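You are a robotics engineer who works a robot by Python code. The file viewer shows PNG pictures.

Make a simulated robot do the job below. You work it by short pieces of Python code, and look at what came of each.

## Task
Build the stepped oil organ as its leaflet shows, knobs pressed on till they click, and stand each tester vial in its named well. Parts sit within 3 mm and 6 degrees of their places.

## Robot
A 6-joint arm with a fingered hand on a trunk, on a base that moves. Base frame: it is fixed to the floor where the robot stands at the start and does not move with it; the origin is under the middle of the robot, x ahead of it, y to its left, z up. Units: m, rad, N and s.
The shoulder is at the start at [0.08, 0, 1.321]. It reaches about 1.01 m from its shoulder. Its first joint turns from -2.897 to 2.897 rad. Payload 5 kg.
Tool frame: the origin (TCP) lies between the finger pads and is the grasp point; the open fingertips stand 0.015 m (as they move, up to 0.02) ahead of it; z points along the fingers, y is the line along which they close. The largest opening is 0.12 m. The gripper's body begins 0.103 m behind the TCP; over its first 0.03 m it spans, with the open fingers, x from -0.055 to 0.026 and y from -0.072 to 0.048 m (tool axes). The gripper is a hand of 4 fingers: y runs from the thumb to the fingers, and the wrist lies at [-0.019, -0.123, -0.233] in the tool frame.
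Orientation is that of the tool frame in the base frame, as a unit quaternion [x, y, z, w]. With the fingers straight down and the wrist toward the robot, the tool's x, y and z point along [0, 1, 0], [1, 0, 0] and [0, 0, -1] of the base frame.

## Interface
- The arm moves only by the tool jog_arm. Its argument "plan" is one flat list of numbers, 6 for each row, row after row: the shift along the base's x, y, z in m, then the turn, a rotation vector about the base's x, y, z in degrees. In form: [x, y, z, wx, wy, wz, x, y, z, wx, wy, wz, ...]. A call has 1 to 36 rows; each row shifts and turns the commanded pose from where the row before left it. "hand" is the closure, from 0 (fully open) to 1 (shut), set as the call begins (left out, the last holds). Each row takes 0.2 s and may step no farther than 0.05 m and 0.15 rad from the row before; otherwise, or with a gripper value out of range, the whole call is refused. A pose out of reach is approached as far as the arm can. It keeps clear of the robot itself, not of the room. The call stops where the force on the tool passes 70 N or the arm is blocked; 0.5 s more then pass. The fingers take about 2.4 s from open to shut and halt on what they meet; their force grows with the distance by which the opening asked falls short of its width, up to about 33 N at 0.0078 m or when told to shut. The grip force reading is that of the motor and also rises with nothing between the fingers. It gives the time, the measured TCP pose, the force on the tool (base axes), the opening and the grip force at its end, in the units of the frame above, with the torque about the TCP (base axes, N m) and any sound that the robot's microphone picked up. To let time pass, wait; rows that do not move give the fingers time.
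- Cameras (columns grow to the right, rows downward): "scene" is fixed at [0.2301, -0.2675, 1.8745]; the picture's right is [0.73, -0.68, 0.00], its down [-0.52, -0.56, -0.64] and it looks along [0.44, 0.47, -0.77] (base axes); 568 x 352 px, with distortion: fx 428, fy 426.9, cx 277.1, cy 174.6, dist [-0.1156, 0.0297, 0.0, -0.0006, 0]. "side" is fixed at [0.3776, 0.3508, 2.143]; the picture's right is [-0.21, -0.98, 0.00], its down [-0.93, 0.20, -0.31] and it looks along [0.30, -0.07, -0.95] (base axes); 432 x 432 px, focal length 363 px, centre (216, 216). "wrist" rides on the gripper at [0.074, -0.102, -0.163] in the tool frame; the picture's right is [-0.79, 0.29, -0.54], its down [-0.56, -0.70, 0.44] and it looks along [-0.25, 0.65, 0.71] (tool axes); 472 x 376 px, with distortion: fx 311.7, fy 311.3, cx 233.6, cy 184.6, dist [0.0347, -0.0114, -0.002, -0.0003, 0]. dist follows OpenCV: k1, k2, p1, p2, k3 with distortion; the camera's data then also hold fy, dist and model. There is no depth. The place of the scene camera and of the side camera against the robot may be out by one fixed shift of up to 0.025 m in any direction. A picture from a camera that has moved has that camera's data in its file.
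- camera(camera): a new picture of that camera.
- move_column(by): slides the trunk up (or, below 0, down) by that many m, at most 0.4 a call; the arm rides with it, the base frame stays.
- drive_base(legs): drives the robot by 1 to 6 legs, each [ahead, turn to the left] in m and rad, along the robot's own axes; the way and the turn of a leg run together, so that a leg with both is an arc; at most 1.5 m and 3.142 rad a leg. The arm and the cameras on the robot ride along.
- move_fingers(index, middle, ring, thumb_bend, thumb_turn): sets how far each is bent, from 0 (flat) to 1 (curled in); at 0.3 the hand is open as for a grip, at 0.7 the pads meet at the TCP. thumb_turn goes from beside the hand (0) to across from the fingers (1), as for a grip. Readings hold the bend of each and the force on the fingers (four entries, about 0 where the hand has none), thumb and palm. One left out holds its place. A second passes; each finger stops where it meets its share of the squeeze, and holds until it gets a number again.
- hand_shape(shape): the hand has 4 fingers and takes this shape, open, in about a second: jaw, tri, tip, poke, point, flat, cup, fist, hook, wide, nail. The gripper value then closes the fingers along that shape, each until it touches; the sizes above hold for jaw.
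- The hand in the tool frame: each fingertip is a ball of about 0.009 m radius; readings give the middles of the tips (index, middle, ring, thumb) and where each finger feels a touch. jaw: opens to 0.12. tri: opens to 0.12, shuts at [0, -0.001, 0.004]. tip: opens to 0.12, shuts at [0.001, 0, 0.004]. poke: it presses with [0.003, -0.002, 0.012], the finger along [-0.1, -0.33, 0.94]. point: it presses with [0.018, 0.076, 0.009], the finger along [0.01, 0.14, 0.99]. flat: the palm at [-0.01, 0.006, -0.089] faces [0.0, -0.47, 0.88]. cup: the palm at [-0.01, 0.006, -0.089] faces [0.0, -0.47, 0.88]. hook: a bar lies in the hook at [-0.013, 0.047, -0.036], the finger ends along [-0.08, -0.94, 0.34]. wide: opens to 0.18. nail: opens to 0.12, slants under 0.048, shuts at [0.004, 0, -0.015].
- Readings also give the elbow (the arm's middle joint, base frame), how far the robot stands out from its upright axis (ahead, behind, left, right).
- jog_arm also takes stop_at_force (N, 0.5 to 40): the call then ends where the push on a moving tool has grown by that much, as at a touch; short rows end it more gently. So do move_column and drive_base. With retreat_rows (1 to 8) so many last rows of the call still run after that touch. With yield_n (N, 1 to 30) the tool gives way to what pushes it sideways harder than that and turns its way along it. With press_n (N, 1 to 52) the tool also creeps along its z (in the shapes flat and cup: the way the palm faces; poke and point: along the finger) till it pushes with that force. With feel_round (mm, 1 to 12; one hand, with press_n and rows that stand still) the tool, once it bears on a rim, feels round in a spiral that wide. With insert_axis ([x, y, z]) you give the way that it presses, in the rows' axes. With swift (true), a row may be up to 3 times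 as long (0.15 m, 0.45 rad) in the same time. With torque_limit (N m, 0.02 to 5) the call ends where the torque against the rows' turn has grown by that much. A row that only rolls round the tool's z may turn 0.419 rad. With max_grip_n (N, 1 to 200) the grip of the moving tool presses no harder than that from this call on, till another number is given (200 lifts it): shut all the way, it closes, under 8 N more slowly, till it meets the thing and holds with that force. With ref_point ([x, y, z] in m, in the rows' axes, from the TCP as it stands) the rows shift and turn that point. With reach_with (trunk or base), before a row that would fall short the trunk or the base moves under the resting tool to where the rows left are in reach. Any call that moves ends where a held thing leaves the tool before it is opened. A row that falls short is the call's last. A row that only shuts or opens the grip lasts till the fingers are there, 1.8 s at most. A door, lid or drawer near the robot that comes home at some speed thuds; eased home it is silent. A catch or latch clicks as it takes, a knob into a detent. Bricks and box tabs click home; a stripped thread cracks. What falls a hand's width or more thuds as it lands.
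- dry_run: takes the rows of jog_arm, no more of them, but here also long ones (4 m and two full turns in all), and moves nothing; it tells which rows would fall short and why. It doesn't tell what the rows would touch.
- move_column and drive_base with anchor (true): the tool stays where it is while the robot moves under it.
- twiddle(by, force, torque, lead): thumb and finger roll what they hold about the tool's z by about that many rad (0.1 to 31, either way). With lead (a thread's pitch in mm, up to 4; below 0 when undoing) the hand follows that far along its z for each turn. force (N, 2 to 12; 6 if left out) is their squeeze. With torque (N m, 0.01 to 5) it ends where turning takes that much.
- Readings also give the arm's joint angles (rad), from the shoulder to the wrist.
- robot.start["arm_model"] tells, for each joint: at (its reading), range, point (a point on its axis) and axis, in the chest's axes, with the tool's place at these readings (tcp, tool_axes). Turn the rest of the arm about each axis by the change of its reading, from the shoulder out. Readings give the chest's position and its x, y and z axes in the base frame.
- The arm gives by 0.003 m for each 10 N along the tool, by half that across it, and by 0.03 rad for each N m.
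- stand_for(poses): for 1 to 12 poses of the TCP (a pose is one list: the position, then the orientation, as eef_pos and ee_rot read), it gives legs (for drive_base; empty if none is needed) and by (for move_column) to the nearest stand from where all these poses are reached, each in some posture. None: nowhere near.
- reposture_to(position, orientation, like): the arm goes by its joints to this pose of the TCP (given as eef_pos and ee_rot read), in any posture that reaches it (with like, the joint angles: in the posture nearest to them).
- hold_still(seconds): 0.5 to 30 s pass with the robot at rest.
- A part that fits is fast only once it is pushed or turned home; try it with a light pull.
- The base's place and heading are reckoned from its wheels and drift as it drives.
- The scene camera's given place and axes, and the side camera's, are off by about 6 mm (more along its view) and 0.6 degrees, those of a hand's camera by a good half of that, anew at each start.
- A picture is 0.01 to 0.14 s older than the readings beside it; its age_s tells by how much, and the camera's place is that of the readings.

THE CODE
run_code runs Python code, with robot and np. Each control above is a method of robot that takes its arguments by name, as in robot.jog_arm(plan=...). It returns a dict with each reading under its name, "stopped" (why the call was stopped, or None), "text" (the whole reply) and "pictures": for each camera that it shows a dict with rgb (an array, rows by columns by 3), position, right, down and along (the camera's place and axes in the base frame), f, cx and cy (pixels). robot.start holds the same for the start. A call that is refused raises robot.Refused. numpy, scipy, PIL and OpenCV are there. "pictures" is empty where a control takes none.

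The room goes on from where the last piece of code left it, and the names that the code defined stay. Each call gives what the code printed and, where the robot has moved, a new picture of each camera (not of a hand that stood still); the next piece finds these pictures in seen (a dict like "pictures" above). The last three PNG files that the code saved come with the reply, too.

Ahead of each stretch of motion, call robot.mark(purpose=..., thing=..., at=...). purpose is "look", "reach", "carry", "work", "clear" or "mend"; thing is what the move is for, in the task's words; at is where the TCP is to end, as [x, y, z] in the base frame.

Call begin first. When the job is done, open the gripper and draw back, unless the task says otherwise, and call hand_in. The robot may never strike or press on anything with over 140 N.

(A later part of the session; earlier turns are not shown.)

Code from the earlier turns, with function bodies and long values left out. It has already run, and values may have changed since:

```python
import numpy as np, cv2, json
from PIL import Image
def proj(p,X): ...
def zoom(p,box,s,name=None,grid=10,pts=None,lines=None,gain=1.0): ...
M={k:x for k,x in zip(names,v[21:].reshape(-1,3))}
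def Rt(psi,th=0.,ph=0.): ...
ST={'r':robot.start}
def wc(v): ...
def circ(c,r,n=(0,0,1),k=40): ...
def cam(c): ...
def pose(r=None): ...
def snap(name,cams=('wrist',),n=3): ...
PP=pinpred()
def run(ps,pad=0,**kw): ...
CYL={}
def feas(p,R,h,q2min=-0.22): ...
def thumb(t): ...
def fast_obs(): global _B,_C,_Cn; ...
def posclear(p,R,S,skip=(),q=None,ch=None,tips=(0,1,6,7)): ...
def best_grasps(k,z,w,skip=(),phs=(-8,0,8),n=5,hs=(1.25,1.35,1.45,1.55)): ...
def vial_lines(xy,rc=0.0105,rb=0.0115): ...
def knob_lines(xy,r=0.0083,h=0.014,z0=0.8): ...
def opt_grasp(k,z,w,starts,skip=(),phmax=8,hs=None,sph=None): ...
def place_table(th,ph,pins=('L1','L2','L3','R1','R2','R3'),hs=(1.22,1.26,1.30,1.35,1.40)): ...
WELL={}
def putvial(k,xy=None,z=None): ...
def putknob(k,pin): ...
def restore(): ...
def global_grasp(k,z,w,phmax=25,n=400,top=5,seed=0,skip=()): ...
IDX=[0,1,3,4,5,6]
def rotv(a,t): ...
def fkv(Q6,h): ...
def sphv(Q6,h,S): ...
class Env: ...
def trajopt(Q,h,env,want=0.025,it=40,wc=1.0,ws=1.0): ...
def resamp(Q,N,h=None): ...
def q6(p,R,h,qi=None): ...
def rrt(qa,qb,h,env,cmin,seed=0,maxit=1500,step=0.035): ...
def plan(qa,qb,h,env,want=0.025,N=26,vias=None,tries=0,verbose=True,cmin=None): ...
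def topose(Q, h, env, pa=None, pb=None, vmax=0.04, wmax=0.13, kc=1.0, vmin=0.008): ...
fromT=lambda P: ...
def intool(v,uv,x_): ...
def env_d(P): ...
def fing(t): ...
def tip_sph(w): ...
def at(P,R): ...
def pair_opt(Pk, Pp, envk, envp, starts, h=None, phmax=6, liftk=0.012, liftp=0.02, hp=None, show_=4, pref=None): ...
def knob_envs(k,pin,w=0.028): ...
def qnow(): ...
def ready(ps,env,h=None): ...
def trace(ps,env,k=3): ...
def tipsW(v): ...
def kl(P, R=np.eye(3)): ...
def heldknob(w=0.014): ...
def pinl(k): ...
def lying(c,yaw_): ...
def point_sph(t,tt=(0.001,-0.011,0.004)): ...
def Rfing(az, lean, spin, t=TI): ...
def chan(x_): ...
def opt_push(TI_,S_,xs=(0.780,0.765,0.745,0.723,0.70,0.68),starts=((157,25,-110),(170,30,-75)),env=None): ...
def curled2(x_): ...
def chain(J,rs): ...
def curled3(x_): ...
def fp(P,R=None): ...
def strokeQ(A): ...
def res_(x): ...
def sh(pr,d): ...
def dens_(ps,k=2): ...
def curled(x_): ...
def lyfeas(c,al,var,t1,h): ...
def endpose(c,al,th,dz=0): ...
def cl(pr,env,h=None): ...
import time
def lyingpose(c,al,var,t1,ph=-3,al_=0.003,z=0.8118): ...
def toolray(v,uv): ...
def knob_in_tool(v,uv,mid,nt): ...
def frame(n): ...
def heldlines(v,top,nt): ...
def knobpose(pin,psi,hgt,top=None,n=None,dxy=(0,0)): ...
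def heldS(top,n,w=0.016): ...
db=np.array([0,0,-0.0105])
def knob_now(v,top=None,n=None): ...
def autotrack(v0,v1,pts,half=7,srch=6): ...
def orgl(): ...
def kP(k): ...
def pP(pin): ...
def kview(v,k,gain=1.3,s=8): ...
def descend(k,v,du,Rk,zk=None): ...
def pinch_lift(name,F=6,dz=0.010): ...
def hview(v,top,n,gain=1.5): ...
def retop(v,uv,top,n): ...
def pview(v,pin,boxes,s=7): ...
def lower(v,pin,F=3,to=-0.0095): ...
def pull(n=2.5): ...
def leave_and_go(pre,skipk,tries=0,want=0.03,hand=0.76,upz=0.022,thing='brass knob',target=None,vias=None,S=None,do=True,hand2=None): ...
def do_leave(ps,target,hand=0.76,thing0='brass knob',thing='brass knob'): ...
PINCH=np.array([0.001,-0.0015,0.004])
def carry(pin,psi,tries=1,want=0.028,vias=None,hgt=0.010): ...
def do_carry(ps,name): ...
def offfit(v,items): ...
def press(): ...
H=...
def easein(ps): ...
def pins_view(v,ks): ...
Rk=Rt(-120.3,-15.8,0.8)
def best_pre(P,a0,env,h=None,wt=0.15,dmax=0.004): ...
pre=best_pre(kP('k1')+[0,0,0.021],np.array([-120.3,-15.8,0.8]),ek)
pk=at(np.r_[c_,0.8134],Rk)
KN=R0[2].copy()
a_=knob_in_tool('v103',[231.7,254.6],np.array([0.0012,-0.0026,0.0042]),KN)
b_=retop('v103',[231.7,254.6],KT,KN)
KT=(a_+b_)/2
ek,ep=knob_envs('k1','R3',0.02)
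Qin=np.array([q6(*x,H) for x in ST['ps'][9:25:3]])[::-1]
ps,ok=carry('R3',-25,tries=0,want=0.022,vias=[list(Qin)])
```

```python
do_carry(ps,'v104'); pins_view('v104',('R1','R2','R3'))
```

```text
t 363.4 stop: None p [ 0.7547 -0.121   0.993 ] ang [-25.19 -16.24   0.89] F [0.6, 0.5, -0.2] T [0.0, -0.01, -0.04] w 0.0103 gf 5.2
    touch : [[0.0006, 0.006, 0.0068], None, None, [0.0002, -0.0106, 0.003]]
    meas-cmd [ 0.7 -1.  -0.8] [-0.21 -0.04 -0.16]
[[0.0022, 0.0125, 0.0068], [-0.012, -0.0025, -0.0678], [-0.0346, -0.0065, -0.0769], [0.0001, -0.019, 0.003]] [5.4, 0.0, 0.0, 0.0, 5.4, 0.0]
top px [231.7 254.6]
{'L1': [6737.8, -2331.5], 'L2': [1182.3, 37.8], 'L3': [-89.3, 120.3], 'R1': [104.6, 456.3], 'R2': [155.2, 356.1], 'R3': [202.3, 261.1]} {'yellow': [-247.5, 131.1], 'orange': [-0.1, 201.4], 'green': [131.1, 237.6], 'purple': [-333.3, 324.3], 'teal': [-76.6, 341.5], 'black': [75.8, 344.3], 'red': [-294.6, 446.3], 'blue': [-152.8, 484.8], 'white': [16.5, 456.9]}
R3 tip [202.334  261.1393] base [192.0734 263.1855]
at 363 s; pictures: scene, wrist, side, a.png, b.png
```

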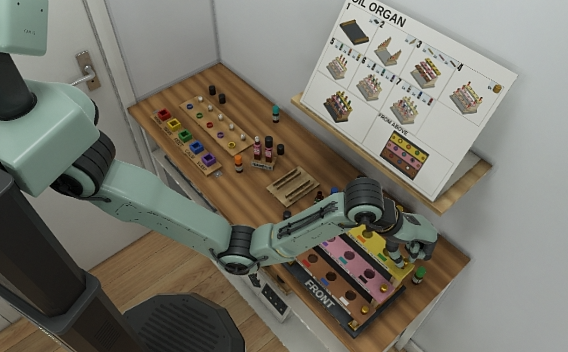

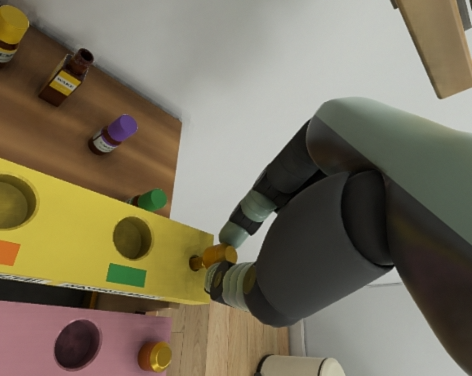

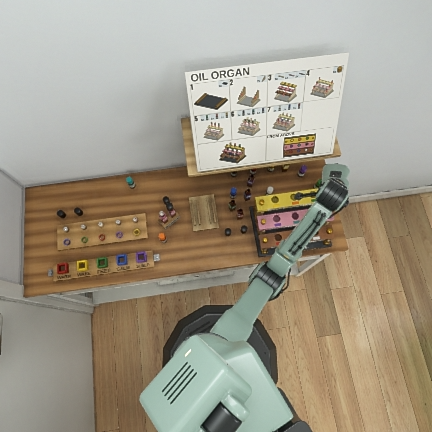

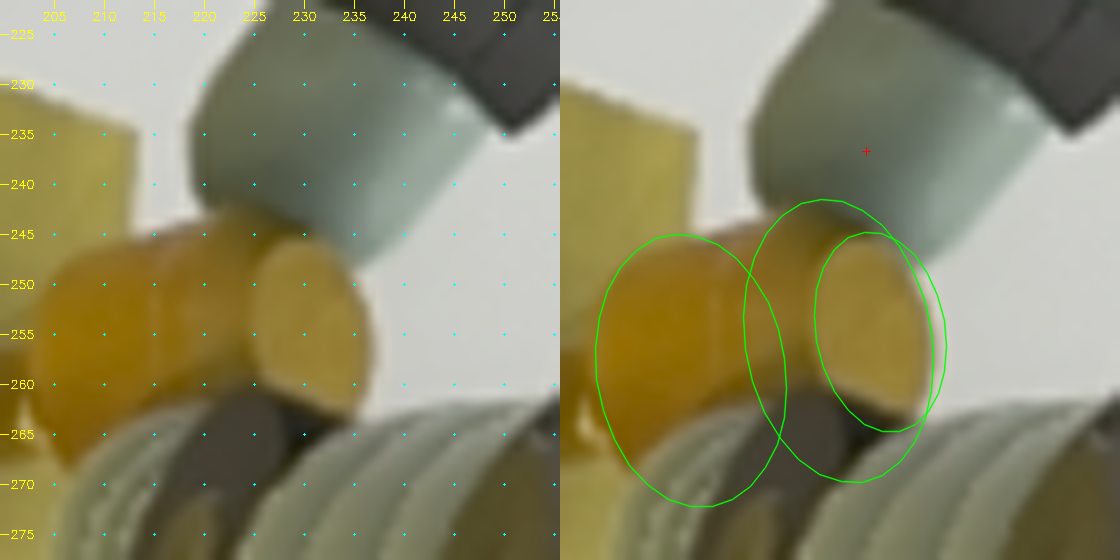

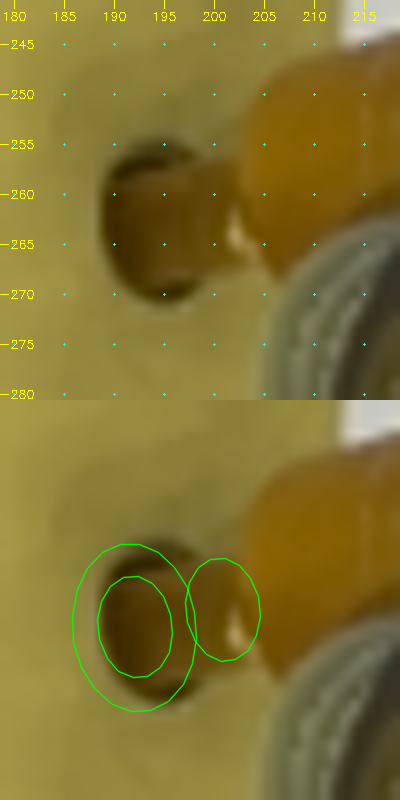

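```python
cm=wc('v104'); Z_=np.array([0,0,1.])
LL=[proj(cm,circ(WELL[k],0.0135,Z_,28)) for k in ('green','orange','black')]+[proj(cm,l) for l in kl(PP['R2']+[0,0,-0.0095])]+[proj(cm,circ(M[k],0.011,Z_,28)) for k in ('green','purple','yellow')]
ims=[]
for X in (WELL['green'],WELL['black'],PP['R2']+[0,0,0.003],M['green'],M['purple'],WELL['orange']+[0,-0.012,0]):
    u=proj(cm,X)[0]; u=np.clip(u,[30,30],[441,345]); b=(int(u[0])-30,int(u[1])-30,int(u[0])+30,int(u[1])+30); print(np.round(proj(cm,X)[0],1))
    ims.append(zoom(cm,b,7,None,10,None,LL,1.3))
Image.fromarray(np.vstack([np.hstack(ims[:3]),np.hstack(ims[3:])])).save('/tmp/a.png')
```

```text
[131.1 237.6]
[ 75.8 344.3]
[157.9 356.3]
[157.9 197.3]
[127.2 123.1]
[ 29.3 208.2]
at 363 s; pictures: a.png
```

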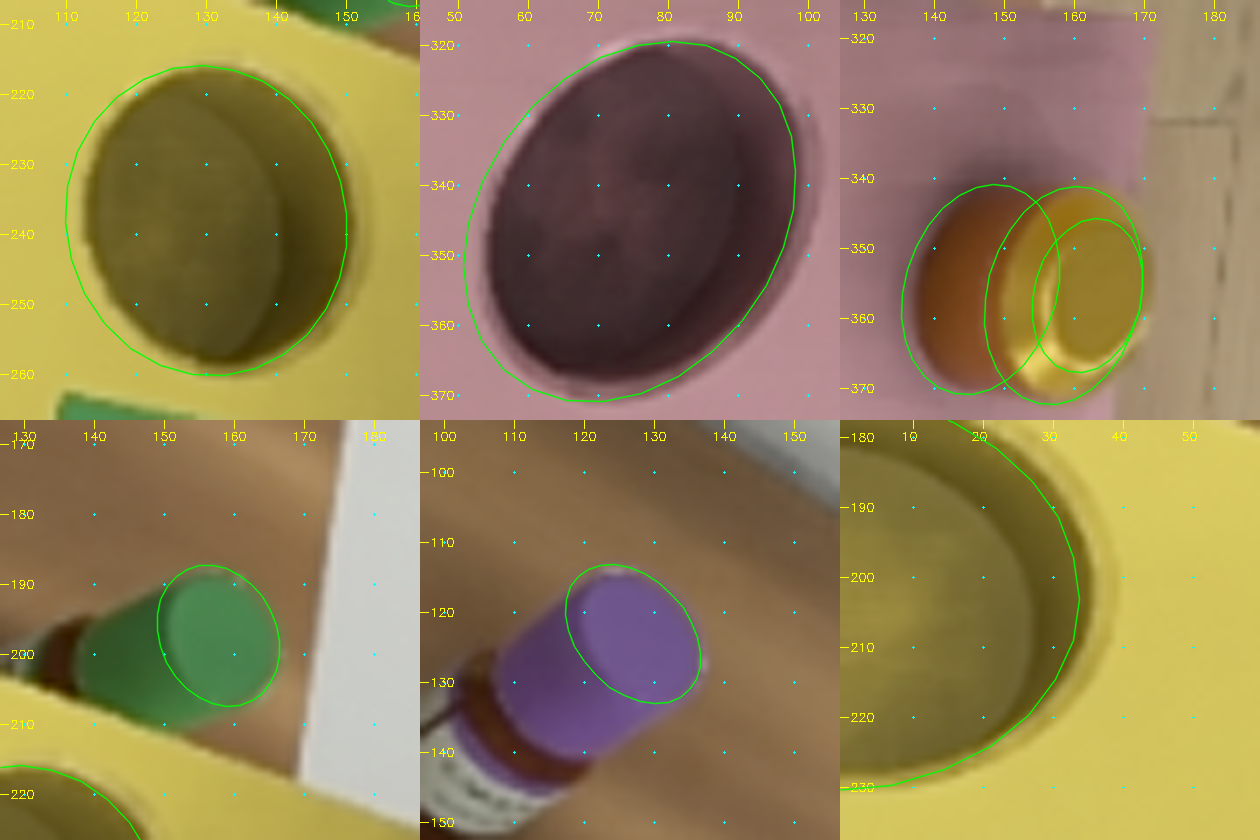

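```python
offfit('v104',[(WELL['green'],[2.1,-0.4]),(WELL['black'],[2.3,-0.8]),(PP['R2']+[0,0,0.0075],[1.9,-0.4]),(M['green'],[0.6,0.5]),(M['purple'],[1.0,0.3]),(PP['R3']+db,[1.7,-0.1]),(WELL['orange'],[3.0,0])])
KT=(knob_in_tool('v104',[230.9,254.8],np.array([0.0008,-0.0025,0.0047]),KN)+retop('v104',[230.9,254.8],KT,KN))/2; print(KT)
B,n=knob_now('v104'); print(np.round((B-PP['R3'])*1000,1),n)
robot.mark(purpose='work',thing='brass knob',at=[float(x) for x in ST['tg']])
r=lower('v104','R3',F=2.5)
if not r['stopped']:
    r=press()
    if r.get('heard'): r=pull()
o=snap('v105',('wrist',),4); Image.fromarray(zoom(cam('v105'),(185,232,245,280),14,None,5,None,heldlines('v105',KT,KN),1.5)).save('/tmp/b.png')
```

```text
v104 off [-0.4  1.  -0.4  0.3 -1.1 -0.1] res [-0.2  0.2 -0.1  0.3 -0.1 -0.1  0.4 -0.4  0.1 -0.  -0.2 -0.1  0.1 -0. ]
along 3.5 miss [-0.1 -0.1  0. ]
[ 0.     -0.003   0.0007]
[0.4 0.2 8.2] [-0.0017  0.0033  1.    ]
t 365.4 stop: None p [ 0.7526 -0.121   0.9764] ang [-25.3  -16.25   0.98] F [-0.4, -0.4, 2.2] T [-0.02, 0.01, 0.0] w 0.0104 gf 5.6
    touch : [[0.0011, 0.0066, 0.0061], None, None, [0.0012, -0.0115, 0.0024]]
    meas-cmd [-1.  -0.8 -0.1] [-0.25 -0.11 -0.24]
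[[0.0022, 0.0125, 0.0068], [-0.012, -0.0025, -0.0678], [-0.0346, -0.0065, -0.0769], [0.0001, -0.019, 0.003]] [5.8, 0.1, 0.0, 0.0, 5.7, 0.0] hgt -8.3
t 367.5 stop: stopped in row 6: the force on the tool changed by as much as was asked; the commanded pose now lies on the row's line, as far along as the tool got p [ 0.7544 -0.1204  0.9756] ang [-25.25 -16.17   0.92] F [0.3, 0.0, 3.1] T [-0.03, 0.0, 0.02] w 0.0099 gf 6.9
    touch : [[0.0021, 0.0062, 0.0061], None, None, [0.0012, -0.0117, 0.0032]]
    heard : snap
    meas-cmd [0. 0. 0.] [0. 0. 0.]
[[0.0028, 0.0125, 0.0063], [-0.0108, -0.0033, -0.0688], [-0.0338, -0.0054, -0.0769], [-0.0001, -0.0184, 0.0039]] [7.4, 0.0, 0.0, 0.0, 7.1, 0.0] hgt -9.1
t 368.6 stop: None p [ 0.7542 -0.1216  0.9764] ang [-25.19 -16.19   0.85] F [-0.6, -0.2, -0.2] T [0.03, -0.02, 0.0] w 0.0098 gf 6.9
    touch : [[0.0015, 0.0062, 0.0054], None, None, [0.002, -0.0116, 0.0047]]
    meas-cmd [-0.2 -1.2 -1.7] [0.02 0.07 0.04]
[6.5, 0.0, 0.1, 0.0, 6.8, 0.0] rose 0.8
at 369 s; pictures: scene, wrist, side, b.png
```

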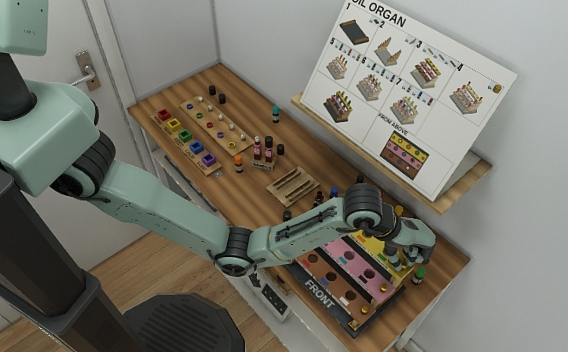

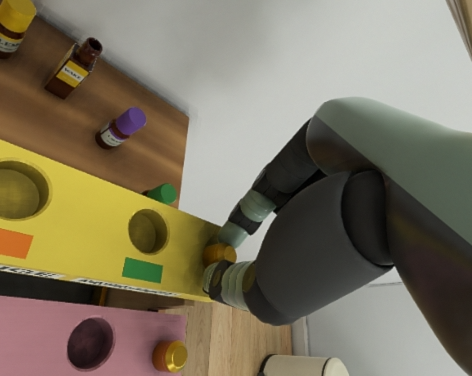

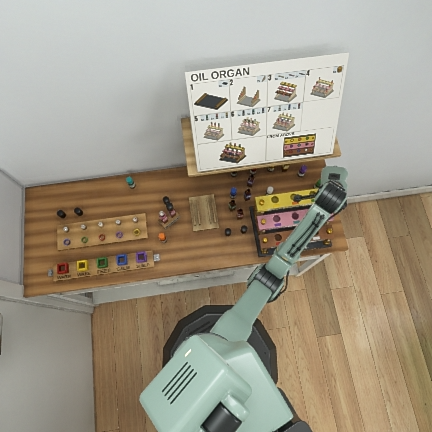

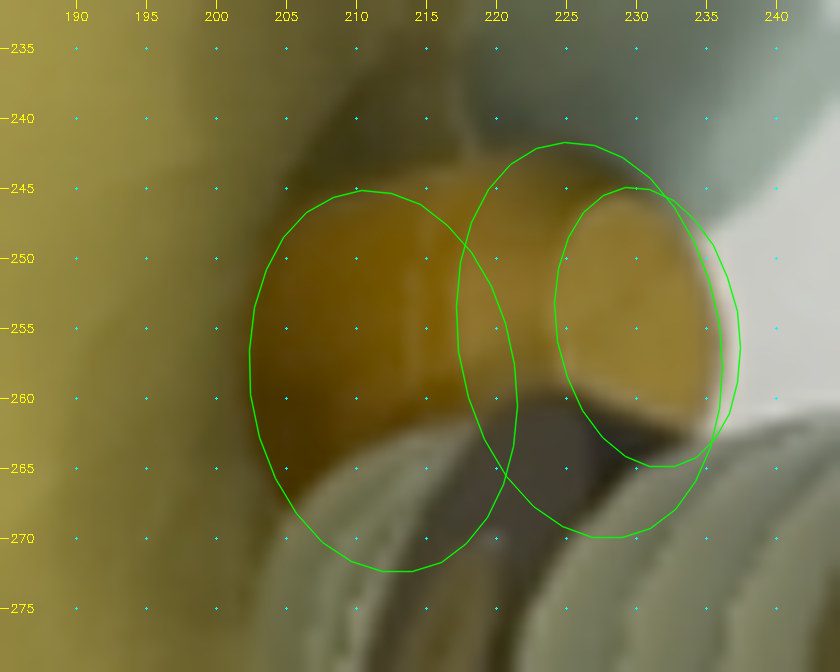

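```python
p,R=pose(); r=run([(p+[0,0,0.001],R),(p+[0,0,0.002],R)],pad=1,stop_at_force=3); print(r['finger forces'])
putknob('k1','R3')
for k in ('k1','k2','k3','k4','k5','k6'): CYL[k][4]+=0.0015
fast_obs()
ZV=0.858; WV=0.034
def vP(k): return np.r_[CYL[k][:2],ZV]
def wP(k): return WELL[k]+[0,0,-0.012+(ZV-0.8)]
def vial_envs(k,w=WV): S=tip_sph(w); return Env(S,skip=(k,k+'b')),Env(S,skip=(k,k+'b'))
def grid(P,env,h,psis,ths,phs,lift):
    out={}
    for th in ths:
        for ph in phs:
            for ps_ in psis:
                R=Rt(ps_,th,ph); pr=at(P,R); ok,q=feas(*pr,h,-0.2)
                if not ok: continue
                d=env.D(q[IDX][None],h)[0].min()*1000
                if d>-3 and lift:
                    q2=q6(pr[0]+[0,0,lift],R,h,q[IDX]); d=min(d,env.D(q2[None],h)[0].min()*1000)
                out[(ps_,th,ph)]=d
    return out
def search(k,h,phs=(-5,5,15,25),ths=range(-45,46,15),top=6,liftk=0.012,liftp=0.02):
    ek,ep=vial_envs(k); psis=range(-150,91,15)
    a=grid(vP(k),ek,h,psis,ths,phs,liftk); res=[]
    keys={(th,ph) for (ps_,th,ph),d in a.items() if d>0}
    for th,ph in keys:
        b=grid(wP(k),ep,h,psis,[th],[ph],liftp)
        if not b: continue
        pa=max([(d,kk[0]) for kk,d in a.items() if kk[1:]==(th,ph)]); pb=max([(min(d,30)-0.01*abs(kk[0]-pa[1]),kk[0]) for kk,d in b.items()])
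        res.append((round(min(pa[0],pb[0],30)-0.1*abs(ph),1),pa[1],th,ph,pb[1],round(pa[0],1),round(pb[0],1)))
    res.sort(reverse=True); print(k,h,[tuple(float(x) for x in t) for t in res[:top]]); return res
t0=time.time()
for k in ('green','orange','yellow'): search(k,H)
print(time.time()-t0)
```

```text
t 369.9 stop: stopped in row 3: the force on the tool changed by as much as was asked; the commanded pose now lies on the row's line, as far along as the tool got p [ 0.7545 -0.1219  0.9766] ang [-25.17 -16.21   0.89] F [-0.5, 0.1, -0.8] T [-0.02, 0.0, 0.02] w 0.0099 gf 6.9
    touch : [[0.0022, 0.0066, 0.0061], None, None, [0.0019, -0.0118, 0.0033]]
    meas-cmd [0. 0. 0.] [0. 0. 0.]
[7.0, 0.1, 0.0, 0.0, 8.1, 0.0]
green 1.2701 [(17.2, -90.0, -30.0, 15.0, 15.0, 18.7, 27.0), (9.1, -45.0, -15.0, 5.0, 0.0, 10.8, 9.6), (8.3, -15.0, -30.0, -5.0, 45.0, 8.8, 17.0), (8.2, -15.0, 15.0, -5.0, -60.0, 8.7, 24.4), (7.2, -45.0, 0.0, -5.0, -60.0, 10.3, 7.7), (6.8, -30.0, 30.0, -5.0, -45.0, 7.3, 29.9)]
orange 1.2701 [(29.5, -75.0, 30.0, 5.0, -75.0, 32.3, 30.0), (29.5, -90.0, 45.0, 5.0, -90.0, 32.3, 30.0), (29.5, -90.0, 45.0, -5.0, -90.0, 35.0, 30.0), (29.4, 75.0, -45.0, 5.0, 60.0, 39.1, 29.9), (29.4, 75.0, -45.0, -5.0, 60.0, 38.8, 29.9), (29.4, -75.0, 30.0, -5.0, -75.0, 29.9, 30.0)]
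yellow 1.2701 [(15.2, -45.0, -15.0, 25.0, -30.0, 17.7, 24.8), (12.5, 15.0, -45.0, -5.0, 45.0, 13.0, 28.3), (12.2, -60.0, 0.0, 25.0, -30.0, 14.7, 24.3), (10.9, -15.0, -15.0, 15.0, 0.0, 12.4, 26.1), (10.8, -15.0, -30.0, 15.0, 30.0, 12.3, 29.1), (10.2, 0.0, -45.0, 5.0, 30.0, 10.7, 29.7)]
39.61424994468689
at 370 s; pictures: scene, wrist, side
```

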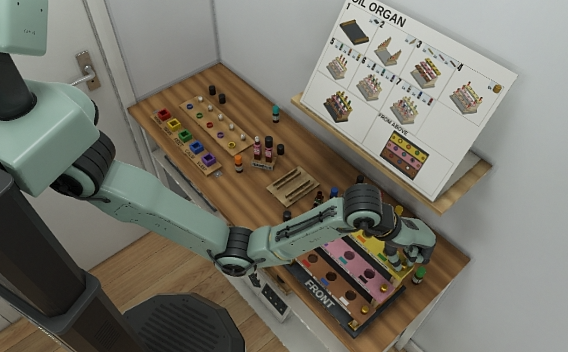

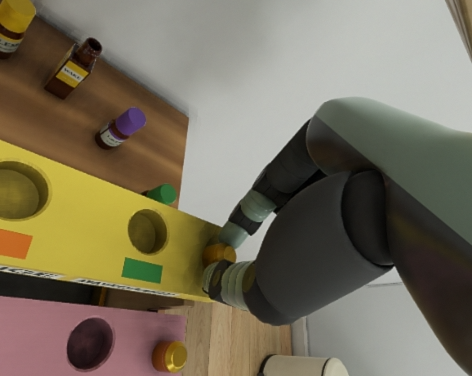

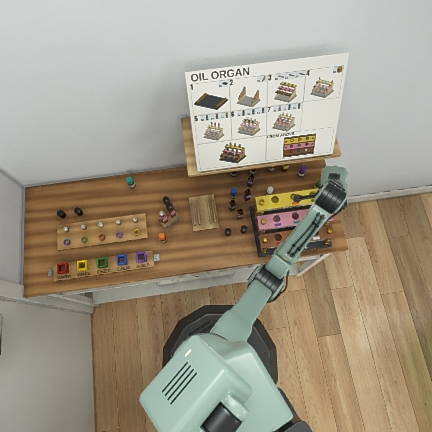

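```python
import copy
CYLK=copy.deepcopy(CYL)
def setstate(done):
    CYL.clear(); CYL.update(copy.deepcopy(CYLK))
    for k in done: putvial(k)
    fast_obs()
RES={}
t0=time.time()
setstate(['green','yellow','orange'])
for h_ in (1.2,1.3,1.4):
    RES['purple',h_]=search('purple',h_,phs=(0,10,20),top=4)
    RES['black',h_]=search('black',h_,phs=(0,10,20),top=4)
setstate([]); print(time.time()-t0)
```

```text
purple 1.2 [(10.3, -30.0, 45.0, 0.0, -90.0, 10.3, 15.7), (3.3, 0.0, 30.0, 20.0, -75.0, 5.3, 15.1), (3.0, -60.0, -45.0, 10.0, 45.0, 4.2, 4.0), (0.0, -75.0, -30.0, 20.0, 30.0, 2.0, 5.4)]
black 1.2 [(15.0, -15.0, 0.0, 20.0, -90.0, 21.7, 17.0), (14.8, -30.0, 15.0, 10.0, -90.0, 15.8, 16.2), (14.7, -105.0, 30.0, 10.0, -90.0, 15.8, 15.7), (14.2, -90.0, 15.0, 20.0, -75.0, 19.7, 16.2)]
purple 1.3 [(10.7, -15.0, 15.0, 0.0, -90.0, 10.7, 15.6), (9.9, -30.0, 30.0, 0.0, -90.0, 9.9, 15.7), (9.5, -90.0, 0.0, 20.0, -90.0, 11.5, 15.3), (8.9, -45.0, 0.0, 10.0, -90.0, 9.9, 17.2)]
black 1.3 [(15.5, -90.0, 30.0, 20.0, -75.0, 18.3, 17.5), (15.3, -45.0, 0.0, 20.0, -90.0, 26.6, 17.3), (14.8, -30.0, 15.0, 10.0, -90.0, 15.8, 16.2), (14.7, -105.0, 30.0, 10.0, -90.0, 15.8, 15.7)]
purple 1.4 [(11.2, -30.0, -45.0, 0.0, 75.0, 15.3, 11.2), (11.1, -60.0, -30.0, 20.0, 60.0, 21.0, 13.1), (10.8, -90.0, 15.0, 20.0, -90.0, 12.8, 15.5), (10.7, -75.0, -15.0, 20.0, -75.0, 14.0, 12.7)]
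black 1.4 [(15.5, -90.0, 30.0, 20.0, -75.0, 18.3, 17.5), (15.2, -30.0, 0.0, 20.0, -90.0, 24.0, 17.2), (14.8, -30.0, 15.0, 10.0, -90.0, 15.8, 16.2), (14.7, -105.0, 30.0, 10.0, -90.0, 15.8, 15.7)]
61.75047707557678
at 370 s; pictures: none, as the robot has not moved
```

```python
t0=time.time()
six=['green','yellow','orange','purple','black','teal']
for h_ in (1.2,1.3,1.4):
    setstate(six); RES['blue',h_]=search('blue',h_,phs=(0,10,20),top=4)
    setstate(six+['blue']); RES['red',h_]=search('red',h_,phs=(0,10,20),top=4)
    setstate(six+['blue','red']); RES['white',h_]=search('white',h_,phs=(0,10,20),top=4)
setstate([]); print(time.time()-t0)
```

```text
blue 1.2 [(11.2, -75.0, -15.0, 20.0, -90.0, 13.5, 13.2), (7.4, -60.0, 0.0, 10.0, -75.0, 8.4, 11.5), (6.4, 30.0, -15.0, 10.0, -75.0, 7.4, 9.5), (5.6, -75.0, 0.0, 20.0, -90.0, 7.6, 17.7)]
red 1.2 [(10.4, -75.0, 0.0, 20.0, -90.0, 12.4, 15.2), (6.8, -90.0, 30.0, 0.0, -75.0, 6.8, 9.3), (5.0, -75.0, 30.0, 10.0, -105.0, 6.0, 9.3), (4.8, -75.0, 15.0, 20.0, -90.0, 6.8, 15.4)]
white 1.2 [(6.3, -60.0, -15.0, 10.0, -75.0, 7.9, 7.3), (6.3, -105.0, -15.0, 20.0, -60.0, 10.9, 8.3), (3.1, -90.0, -30.0, 20.0, 30.0, 9.0, 5.1), (2.9, -75.0, -45.0, 10.0, 45.0, 6.6, 3.9)]
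blue 1.3 [(11.2, -75.0, -15.0, 20.0, -90.0, 13.5, 13.2), (9.4, 30.0, 0.0, 0.0, -90.0, 9.4, 15.2), (7.9, -75.0, -45.0, 10.0, 60.0, 13.1, 8.9), (7.4, -60.0, 0.0, 10.0, -90.0, 8.4, 17.6)]
red 1.3 [(10.4, -75.0, 0.0, 20.0, -90.0, 12.4, 15.2), (6.8, -90.0, 30.0, 0.0, -105.0, 6.8, 12.1), (5.0, -75.0, 30.0, 10.0, -90.0, 6.0, 15.6), (4.8, -75.0, 15.0, 20.0, -75.0, 6.8, 15.6)]
white 1.3 [(7.6, -30.0, -30.0, 0.0, -75.0, 7.6, 8.0), (7.0, -60.0, -15.0, 10.0, -105.0, 8.0, 8.0), (6.3, -105.0, -15.0, 20.0, -60.0, 10.9, 8.3), (6.2, -90.0, -30.0, 20.0, 45.0, 9.0, 8.2)]
blue 1.4 [(11.2, -75.0, -15.0, 20.0, -90.0, 13.5, 13.2), (11.0, -60.0, -45.0, 0.0, 75.0, 11.2, 11.0), (9.7, -75.0, -45.0, 20.0, 60.0, 11.7, 13.5), (7.9, 30.0, 0.0, 0.0, -90.0, 7.9, 15.2)]
red 1.4 [(10.4, -75.0, 0.0, 20.0, -90.0, 12.4, 15.2), (6.6, -90.0, 30.0, 0.0, -105.0, 6.6, 12.1), (5.0, -75.0, 30.0, 10.0, -105.0, 6.0, 9.3), (4.8, -75.0, 15.0, 20.0, -90.0, 6.8, 15.4)]
white 1.4 [(7.8, -45.0, -30.0, 10.0, 60.0, 8.8, 9.0), (7.7, -30.0, -30.0, 0.0, -75.0, 7.7, 8.0), (7.0, -60.0, -15.0, 10.0, -105.0, 8.0, 8.0), (6.3, -105.0, -15.0, 20.0, -60.0, 10.9, 8.3)]
67.11981892585754
at 370 s; pictures: none, as the robot has not moved
```

```python
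t0=time.time(); OPT={}
def refine(k,done,starts,h=None,phmax=20,n=3):
    setstate(done); ek,ep=vial_envs(k); print(k,done[-2:],h)
    o=pair_opt(vP(k),wP(k),ek,ep,starts,h=h,phmax=phmax,liftk=0.012,liftp=0.02,show_=n,pref=lambda x:0.12*abs(np.clip(x[2],-phmax,phmax)-4)-0.05*abs(np.clip(x[2],-phmax,phmax))); setstate([]); return o
OPT['green']=refine('green',[],[(-90,-30,15,15,1.27),(-45,-15,5,0,1.3),(-15,15,-5,-60,1.3),(-30,30,-5,-45,1.3)],n=4)
OPT['yellow']=refine('yellow',['green'],[(-45,-15,20,-30,1.27),(15,-45,-5,45,1.3),(-15,-15,15,0,1.3),(0,-45,5,30,1.35)],n=4)
OPT['purple']=refine('purple',['green','yellow','orange'],[(-30,45,0,-90,1.25),(-15,15,0,-90,1.3),(-45,0,10,-90,1.3),(-90,0,20,-90,1.35),(-60,-30,20,60,1.4)],n=5)
print(time.time()-t0)
```

```text
green [] None
   (np.float64(27.0), [-88.6, -35.1, 14.9, -6.4], 1.245, np.float64(25.0), np.float64(25.2), [(25.1, 'wall', 1, 37), (25.5, 'k6', 0, 43)], [(25.3, 'leaflet', 1, 26), (29.8, 'yelsh', 0, 6)])
   (np.float64(20.7), [5.2, 23.7, 17.5, -30.9], 1.15, np.float64(18.8), np.float64(28.2), [(18.9, 'sideR3', 0, 8), (18.9, 'yelsh', 1, 11)], [(28.2, 'yelsh', 0, 6), (38.7, 'k1', 0, 0)])
   (np.float64(17.6), [-33.5, -44.3, 4.4, 4.9], 1.484, np.float64(15.6), np.float64(15.4), [(15.6, 'yelsh', 0, 34), (16.0, 'sideR3', 1, 8)], [(15.5, 'leaflet', 1, 22), (33.7, 'yelsh', 0, 6)])
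   (np.float64(15.2), [-14.7, 31.9, 6.5, -60.7], 1.224, np.float64(12.0), np.float64(26.9), [(12.0, 'yelsh', 1, 11), (12.0, 'sideR3', 1, 8)], [(26.9, 'k1', 0, 0), (32.6, 'yelsh', 0, 6)])
yellow ['green'] None
   (np.float64(24.5), [-42.3, -8.5, 20.0, -26.2], 1.277, np.float64(22.9), np.float64(24.3), [(22.9, 'sqYn', 0, 18), (22.9, 'sqY', 0, 0)], [(24.3, 'leaflet', 1, 5), (26.7, 'yelsh', 0, 6)])
   (np.float64(21.4), [-16.0, -10.6, 19.5, 1.1], 1.342, np.float64(19.6), np.float64(26.9), [(19.6, 'wall', 1, 4), (19.6, 'sqYn', 0, 19)], [(26.9, 'yelsh', 0, 6), (28.9, 'leaflet', 1, 5)])
   (np.float64(20.2), [10.2, -49.3, 3.1, 16.4], 1.468, np.float64(16.6), np.float64(25.0), [(16.6, 'wall', 1, 4), (16.8, 'k6', 0, 48)], [(25.0, 'leaflet', 1, 22), (34.1, 'yelsh', 0, 6)])
   (np.float64(20.1), [9.1, -47.4, 4.0, 26.3], 1.335, np.float64(16.4), np.float64(32.1), [(16.4, 'k6', 0, 59), (16.4, 'wall', 1, 4)], [(32.1, 'leaflet', 1, 21), (33.8, 'yelsh', 0, 6)])
purple ['yellow', 'orange'] None
   (np.float64(20.8), [-16.7, 17.0, 3.3, -90.7], 1.306, np.float64(25.0), np.float64(17.5), [(25.0, 'green', 0, 37), (25.0, 'k1', 0, 35)], [(17.5, 'yelsh', 0, 6), (19.9, 'k2', 0, 6)])
   (np.float64(19.8), [-19.5, 36.2, 3.3, -89.9], 1.222, np.float64(18.4), np.float64(17.5), [(18.5, 'green', 0, 37), (18.5, 'yelsh', 0, 35)], [(17.5, 'yelsh', 0, 6), (20.1, 'k2', 0, 6)])
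   (np.float64(16.9), [-42.9, -37.7, 14.7, 67.6], 1.457, np.float64(23.4), np.float64(15.2), [(23.6, 'leaflet', 1, 47), (24.1, 'sqPn', 0, 37)], [(15.3, 'yelsh', 0, 0), (26.2, 'k2', 0, 0)])
   (np.float64(16.2), [-79.9, 0.0, 20.0, -94.0], 1.378, np.float64(18.3), np.float64(15.5), [(18.3, 'leaflet', 1, 56), (18.3, 'sqY', 0, 8)], [(15.5, 'k2', 0, 6), (15.5, 'yelsh', 0, 7)])
   (np.float64(13.7), [-45.5, 1.4, 10.1, -85.8], 1.321, np.float64(12.2), np.float64(16.2), [(12.2, 'leaflet', 1, 50), (12.2, 'green', 0, 35)], [(16.2, 'yelsh', 0, 0), (17.6, 'k2', 0, 6)])
41.2339882850647
at 370 s; pictures: none, as the robot has not moved
```

```python
t0=time.time()
top3_=['green','yellow','orange']
OPT['black']=refine('black',top3_+['purple'],[(-30,15,10,-90,1.3),(-105,30,10,-90,1.3),(-45,0,15,-90,1.3)],n=3)
OPT['blue']=refine('blue',six,[(-75,-15,20,-90,1.3),(30,0,0,-90,1.3),(-60,0,10,-90,1.3),(-60,-45,0,75,1.4)],n=4)
OPT['red']=refine('red',six+['blue'],[(-75,0,20,-90,1.3),(-90,30,0,-90,1.3),(-75,30,10,-90,1.3)],n=3)
OPT['white']=refine('white',six+['blue','red'],[(-30,-30,0,-75,1.35),(-60,-15,10,-90,1.3),(-105,-15,20,-70,1.3),(-45,-30,10,60,1.4)],n=4)
print(time.time()-t0)
```

```text
black ['orange', 'purple'] None
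   (np.float64(20.6), [-44.1, 0.6, 19.7, -86.8], 1.272, np.float64(25.8), np.float64(18.9), [(25.8, 'sqPn', 0, 19), (28.3, 'wall', 0, 4)], [(19.0, 'yelsh', 0, 0), (26.7, 'pink', 0, 6)])
   (np.float64(20.1), [-100.0, 25.8, 12.6, -84.0], 1.258, np.float64(21.3), np.float64(18.0), [(21.3, 'sqPn', 0, 12), (21.3, 'brLw', 1, 37)], [(18.0, 'yelsh', 0, 0), (25.4, 'k4', 0, 0)])
   (np.float64(19.8), [-26.6, 10.3, 11.4, -87.6], 1.312, np.float64(19.7), np.float64(18.0), [(19.7, 'leaflet', 1, 48), (19.7, 'sqPn', 0, 19)], [(18.0, 'yelsh', 0, 6), (25.4, 'k4', 0, 0)])
blue ['black', 'teal'] None
   (np.float64(15.2), [-71.5, -12.0, 20.0, -89.0], 1.274, np.float64(14.5), np.float64(17.9), [(14.5, 'sqG', 0, 7), (14.5, 'sqB', 0, 0)], [(17.9, 'purple', 0, 36), (17.9, 'pink', 0, 0)])
   (np.float64(14.9), [-68.7, -3.1, 12.3, -90.3], 1.331, np.float64(13.3), np.float64(18.1), [(13.3, 'sqG', 0, 7), (13.3, 'leaflet', 1, 48)], [(18.2, 'pink', 0, 6), (28.3, 'purple', 0, 11)])
   (np.float64(13.2), [-65.0, -46.5, 4.0, 70.6], 1.416, np.float64(12.1), np.float64(12.1), [(12.1, 'sqG', 0, 6), (12.1, 'leaflet', 1, 45)], [(12.1, 'pink', 0, 0), (33.8, 'brown', 0, 6)])
   (np.float64(12.4), [28.3, 3.8, 1.6, -92.1], 1.307, np.float64(10.6), np.float64(17.6), [(10.6, 'sqG', 0, 7), (10.6, 'sqB', 0, 7)], [(17.6, 'pink', 0, 0), (34.3, 'brown', 0, 6)])
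red ['teal', 'blue'] None
   (np.float64(14.7), [-75.2, -3.8, 20.0, -83.4], 1.28, np.float64(14.4), np.float64(15.4), [(14.4, 'sqP', 0, 8), (14.5, 'brL', 1, 56)], [(15.4, 'k5', 0, 6), (16.9, 'pink', 0, 0)])
   (np.float64(13.1), [-81.8, 26.1, 4.3, -94.6], 1.316, np.float64(11.0), np.float64(15.0), [(11.0, 'sqPn', 0, 20), (11.0, 'leaflet', 1, 56)], [(15.0, 'blue', 0, 2), (15.4, 'pink', 0, 6)])
   (np.float64(12.7), [-76.9, 22.2, 9.8, -77.7], 1.341, np.float64(11.4), np.float64(13.9), [(11.4, 'sqP', 0, 8), (11.4, 'sqPn', 0, 20)], [(13.9, 'pink', 0, 0), (16.4, 'blue', 0, 2)])
white ['blue', 'red'] None
   (np.float64(14.0), [-43.2, -33.7, 8.5, 69.0], 1.47, np.float64(13.2), np.float64(13.2), [(13.2, 'yelsh', 0, 34), (13.2, 'leaflet', 1, 56)], [(13.2, 'blue', 0, 2), (13.2, 'pink', 0, 0)])
   (np.float64(11.4), [-30.0, -19.1, -1.2, -77.4], 1.421, np.float64(10.7), np.float64(10.6), [(10.7, 'yellow', 0, 34), (10.8, 'leaflet', 1, 49)], [(10.6, 'pink', 0, 1), (10.7, 'blue', 0, 8)])
   (np.float64(10.5), [-107.0, -6.1, 20.0, -63.2], 1.281, np.float64(14.7), np.float64(10.5), [(14.7, 'yelsh', 0, 22), (14.8, 'sqPn', 0, 10)], [(10.5, 'pink', 0, 0), (10.5, 'blue', 0, 9)])
   (np.float64(10.0), [-58.4, -13.8, 8.9, -71.3], 1.25, np.float64(9.2), np.float64(9.2), [(9.2, 'yelsh', 0, 34), (9.2, 'leaflet', 1, 48)], [(9.3, 'pink', 0, 0), (9.3, 'blue', 0, 8)])
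38.02818465232849
at 370 s; pictures: none, as the robot has not moved
```

```python
def vialS(top,n,w=0.02): return np.r_[tip_sph(w),[np.r_[top-n*(0.066-z_),r_] for z_,r_ in ((0.008,0.0135),(0.02,0.013),(0.033,0.013),(0.046,0.0125),(0.058,0.0125))]]
def testout(k,done,a,h,tries=2,want=0.022):
    setstate(done); Rk=Rt(*a[:3]); n=Rk[2].copy(); top=PINCH+n*(0.866-ZV)
    e_=Env(vialS(top,n),skip=(k,k+'b')); A=at(vP(k)+[0,0,0.012],Rk); B=at(wP(k)+[0,0,0.028],Rt(a[3],a[1],a[2]))
    print(k,h,round(cl(A,e_,h),1),round(cl(B,e_,h),1))
    Q=plan(q6(*A,h),q6(*B,h),h,e_,want=want,tries=tries); d=e_.D(resamp(Q,20),h)[0].min((0,2)); pr,Rr,_,_=fkv(resamp(Q,20),h)
    print('   clear',np.round(d*1000).astype(int).tolist(),'max tilt',round(float(np.degrees(np.arccos(((Rr@n)[:,2]).min()))),1)); setstate([]); return Q
t0=time.time(); QQ={}
QQ['purple']=testout('purple',top3_,(-16.7,17,3.3,-90.7),1.29)
QQ['black']=testout('black',top3_+['purple'],(-100,25.8,12.6,-84),1.29)
print(time.time()-t0)
```

```text
purple 1.29 6.5 -99
   init 2 cost 0.3307 min 6.5
   init 47 cost 0.2186 min 6.5
   init 77 cost 0.2216 min 6.5
   [(6.5, 'table', 0, 40), (10.5, 'pink', 99, 40), (14.0, 'yelsh', 99, 40), (20.2, 'k1', 55, 8), (20.6, 'leaflet', 14, 37)]
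   clear [7, 21, 21, 21, 21, 21, 21, 21, 21, 22, 22, 21, 25, 22, 22, 22, 29, 27, 22, 11] max tilt 25.3
black 1.29 6.5 10.5
   init 2 cost 0.4066 min 2.3
   init 61 cost 0.2080 min 6.5
   init 102 cost 0.2124 min 6.5
   [(6.5, 'table', 0, 40), (10.5, 'pink', 99, 40), (14.0, 'yelsh', 99, 40), (19.7, 'yellow', 43, 19), (19.7, 'sqPn', 21, 40)]
   clear [7, 23, 25, 21, 20, 23, 22, 21, 20, 21, 26, 20, 21, 23, 20, 27, 29, 23, 20, 11] max tilt 38.4
46.316813707351685
at 370 s; pictures: none, as the robot has not moved
```

```python
t0=time.time()
QQ['blue']=testout('blue',six,(-68.7,-3.1,12.3,-90.3),1.29)
QQ['red']=testout('red',six+['blue'],(-81.8,26.1,4.3,-94.6),1.29)
QQ['white']=testout('white',six+['blue','red'],(-107,-6.1,20,-63.2),1.29)
print(time.time()-t0)
```

```text
blue 1.29 6.5 10.5
   init 2 cost 166.4623 min -21.2
   init 56 cost 0.2206 min 6.5
   init 53 cost 0.2206 min 6.5
   [(6.5, 'table', 0, 40), (10.5, 'brown', 99, 40), (13.2, 'leaflet', 0, 53), (14.2, 'pink', 99, 40), (16.9, 'sqG', 0, 6)]
   clear [7, 20, 21, 21, 23, 26, 21, 22, 22, 20, 23, 25, 24, 21, 29, 38, 32, 25, 21, 11] max tilt 24.6
red 1.29 6.5 10.5
   init 2 cost 318.0741 min -21.9
   init 66 cost 0.2973 min 6.5
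   init 65 cost 0.2720 min 6.5
   [(6.5, 'table', 0, 40), (10.5, 'brown', 99, 40), (11.3, 'leaflet', 0, 53), (14.0, 'pink', 99, 40), (14.3, 'sqPn', 0, 19)]
   clear [7, 19, 23, 28, 33, 29, 24, 20, 20, 21, 27, 22, 20, 21, 33, 20, 25, 22, 20, 11] max tilt 38.6
white 1.29 6.5 10.5
   init 2 cost 333.6079 min -23.9
   init 97 cost 0.2230 min 6.5
   init 82 cost 0.2283 min 6.5
   [(6.5, 'table', 0, 40), (10.5, 'brown', 99, 40), (14.4, 'pink', 99, 40), (15.7, 'leaflet', 0, 61), (15.8, 'yelsh', 0, 21)]
   clear [7, 21, 22, 24, 23, 24, 21, 21, 19, 21, 18, 23, 21, 22, 37, 24, 24, 27, 19, 11] max tilt 39.3
110.710373878479
at 370 s; pictures: none, as the robot has not moved
```

```python
DONE=[]; setstate(DONE)
o_=refine('green',DONE,[(-88,-35,12,-6)],h=H,phmax=12,n=1); o_=refine('green',DONE,[(-88,-35,15,-6)],h=H,phmax=15,n=1)
setstate(DONE)
def vplan(k,a,dz_=0.028,tries=2,want=0.025,upz=0.024,vias=None):
    global Rk,pk,pre
    Rk=Rt(*a[:3]); pk=at(vP(k),Rk); eA=Env(tip_sph(WV)); ek=Env(tip_sph(WV),skip=(k,k+'b'))
    print([round(cl((pk[0]+[0,0,d],Rk),ek),1) for d in (0,0.01,0.02,dz_)],'to vial',round(cl((pk[0]+[0,0,dz_],Rk),eA),1))
    pre=(pk[0]+[0,0,dz_],Rk)
    if cl(pre,ek)<min(cl(pk,ek),20)-2: pre=best_pre(vP(k)+[0,0,dz_],np.array(a[:3],float),ek,dmax=0.003)
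    return leave_and_go(pre,(),tries=tries,want=want,upz=upz,S=tip_sph(WV),vias=vias)
```

```text
green [] 1.2701
   (np.float64(28.3), [-66.1, -46.9, 3.9, 16.4], 1.27, np.float64(25.9), np.float64(25.3), [(25.9, 'k6', 0, 44), (27.2, 'leaflet', 1, 45)], [(25.3, 'leaflet', 1, 22), (32.2, 'k1', 0, 6)])
green [] 1.2701
   (np.float64(-33.7), [-88.3, -35.0, 15.0, -6.8], 1.27, np.float64(-35.8), np.float64(25.0), [(4.7, 'leaflet', 1, 44), (26.3, 'wall', 1, 37)], [(25.0, 'leaflet', 1, 26), (29.8, 'yelsh', 0, 6)])
at 370 s; pictures: none, as the robot has not moved
```

```python
ps,ok=vplan('green',(-66,-47,4),tries=3); print(ok, np.round(q6(*pk,H),2))
```

```text
[np.float64(24.1), np.float64(25.0), np.float64(21.7), np.float64(13.5)] to vial 12.2
[-66.  -49.    5.7   0.   -0. ] [(22.0, 'leaflet', 0, 56), (23.3, 'k6', 0, 43), (31.9, 'sideR3', 0, 6), (32.5, 'pinL3', 0, 43), (36.7, 'yelsh', 0, 41)]
   init 2 cost 1.0515 min 9.6
   init 79 cost 0.1683 min 11.8
   init 53 cost 0.1683 min 11.8
   init 42 cost 0.1683 min 11.8
   [(11.8, 'green', 99, 6), (13.6, 'k1', 0, 6), (13.9, 'leaflet', 0, 30), (22.5, 'k6', 93, 43), (23.2, 'sideR3', 95, 8)]
rows 28 ik 0.0000 dry True [(1.9, 'k1', 0, 6), (5.2, 'yelsh', 0, 6), (7.8, 'pinR3', 0, 6), (11.6, 'green', 111, 6)]
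   0 [ 0.754 -0.122  0.977] [-25.17 -16.21   0.89] 2
   3 [ 0.754 -0.122  0.996] [-25.17 -16.21   0.89] 9
   6 [ 0.734 -0.15   0.998] [-29.77 -20.54  -0.04] 27
   9 [ 0.719 -0.215  0.981] [-45.77 -30.09   4.4 ] 52
   12 [ 0.738 -0.264  0.954] [-64.74 -36.61  18.69] 28
   15 [ 0.757 -0.281  0.938] [-73.76 -41.82  28.09] 24
   18 [ 0.779 -0.269  0.932] [-76.79 -50.32  27.35] 24
   21 [ 0.804 -0.219  0.927] [-73.34 -55.67  17.36] 22
   24 [ 0.827 -0.169  0.906] [-68.33 -53.01   9.33] 22
   27 [ 0.838 -0.147  0.889] [-66.04 -49.02   5.71] 12
True [ 0.85  1.05  0.43 -1.04 -1.31  0.51]
at 370 s; pictures: scene, wrist, side
```

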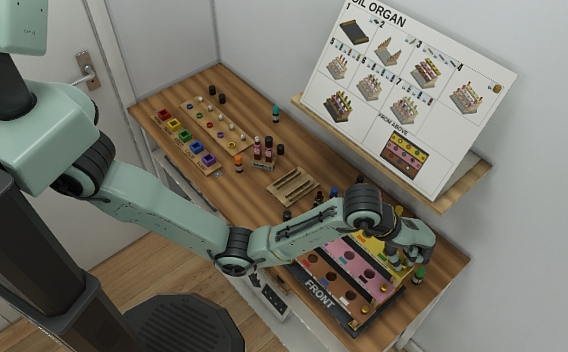

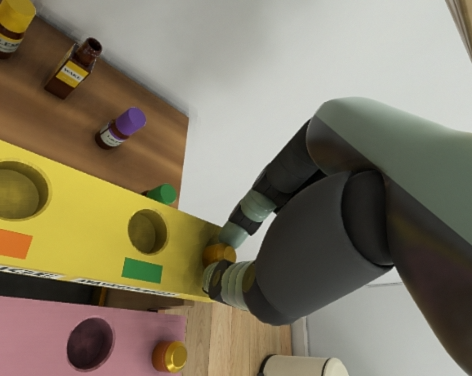

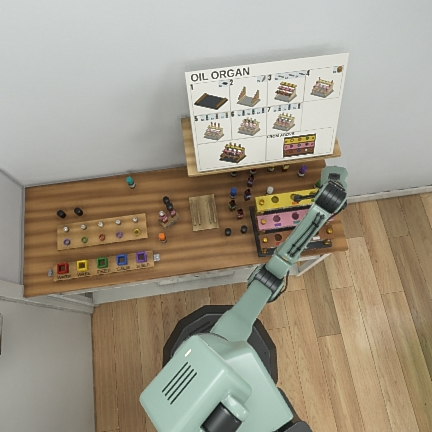

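```python
def vl(B,n=np.array([0,0,1.])):
    return [circ(B,0.012,n,28),circ(B+n*0.036,0.012,n,28),circ(B+n*0.042,0.0105,n,28),circ(B+n*0.0655,0.0105,n,28)]
def vview(v,k,gain=1.3,s=5):
    cm=cam(v); B=np.r_[CYL[k][:2],0.8]; U=np.vstack([proj(cm,l) for l in vl(B)]); b=(int(U[:,0].min())-12,int(U[:,1].min())-12,int(U[:,0].max())+12,int(U[:,1].max())+12)
    b=(max(b[0],0),max(b[1],0),min(b[2],472),min(b[3],376)); s=int(min(9,620//(b[2]-b[0])))
    u=proj(cm,B+[0,0,0.0655])[0]; print('cap top',np.round(u,1),'bottom',np.round(proj(cm,B)[0],1))
    Image.fromarray(np.hstack([zoom(cm,b,s,None,10,None,None,gain),zoom(cm,b,s,None,0,proj(cm,tipsW(v)),[proj(cm,L) for L in vl(B)],gain)])).save('/tmp/a.png'); return u
r=do_leave(ps,pk[0],hand=0.715,thing='green tester vial'); o=snap('v106',('wrist',),4); u=vview('v106','green')
```

```text
t 372.2 stop: None p [ 0.7522 -0.1201  0.9962] ang [-25.31 -16.17   0.81] F [0.0, -0.2, 0.7] T [0.0, 0.03, -0.03] w 0.0363 gf 0.0
    meas-cmd [-2.2  1.7  0.4] [ 0.06  0.05 -0.16]
t 377.5 stop: None p [ 0.8367 -0.1445  0.8913] ang [-65.97 -48.98   5.71] F [-0.3, -0.1, -0.4] T [0.01, 0.0, -0.01] w 0.0363 gf 0.1
    meas-cmd [-1.5  2.1  1.8] [ 0.02 -0.04  0.06]
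cap top [196.3 245.5] bottom [109.8 233.7]
at 378 s; pictures: scene, wrist, side, a.png
```

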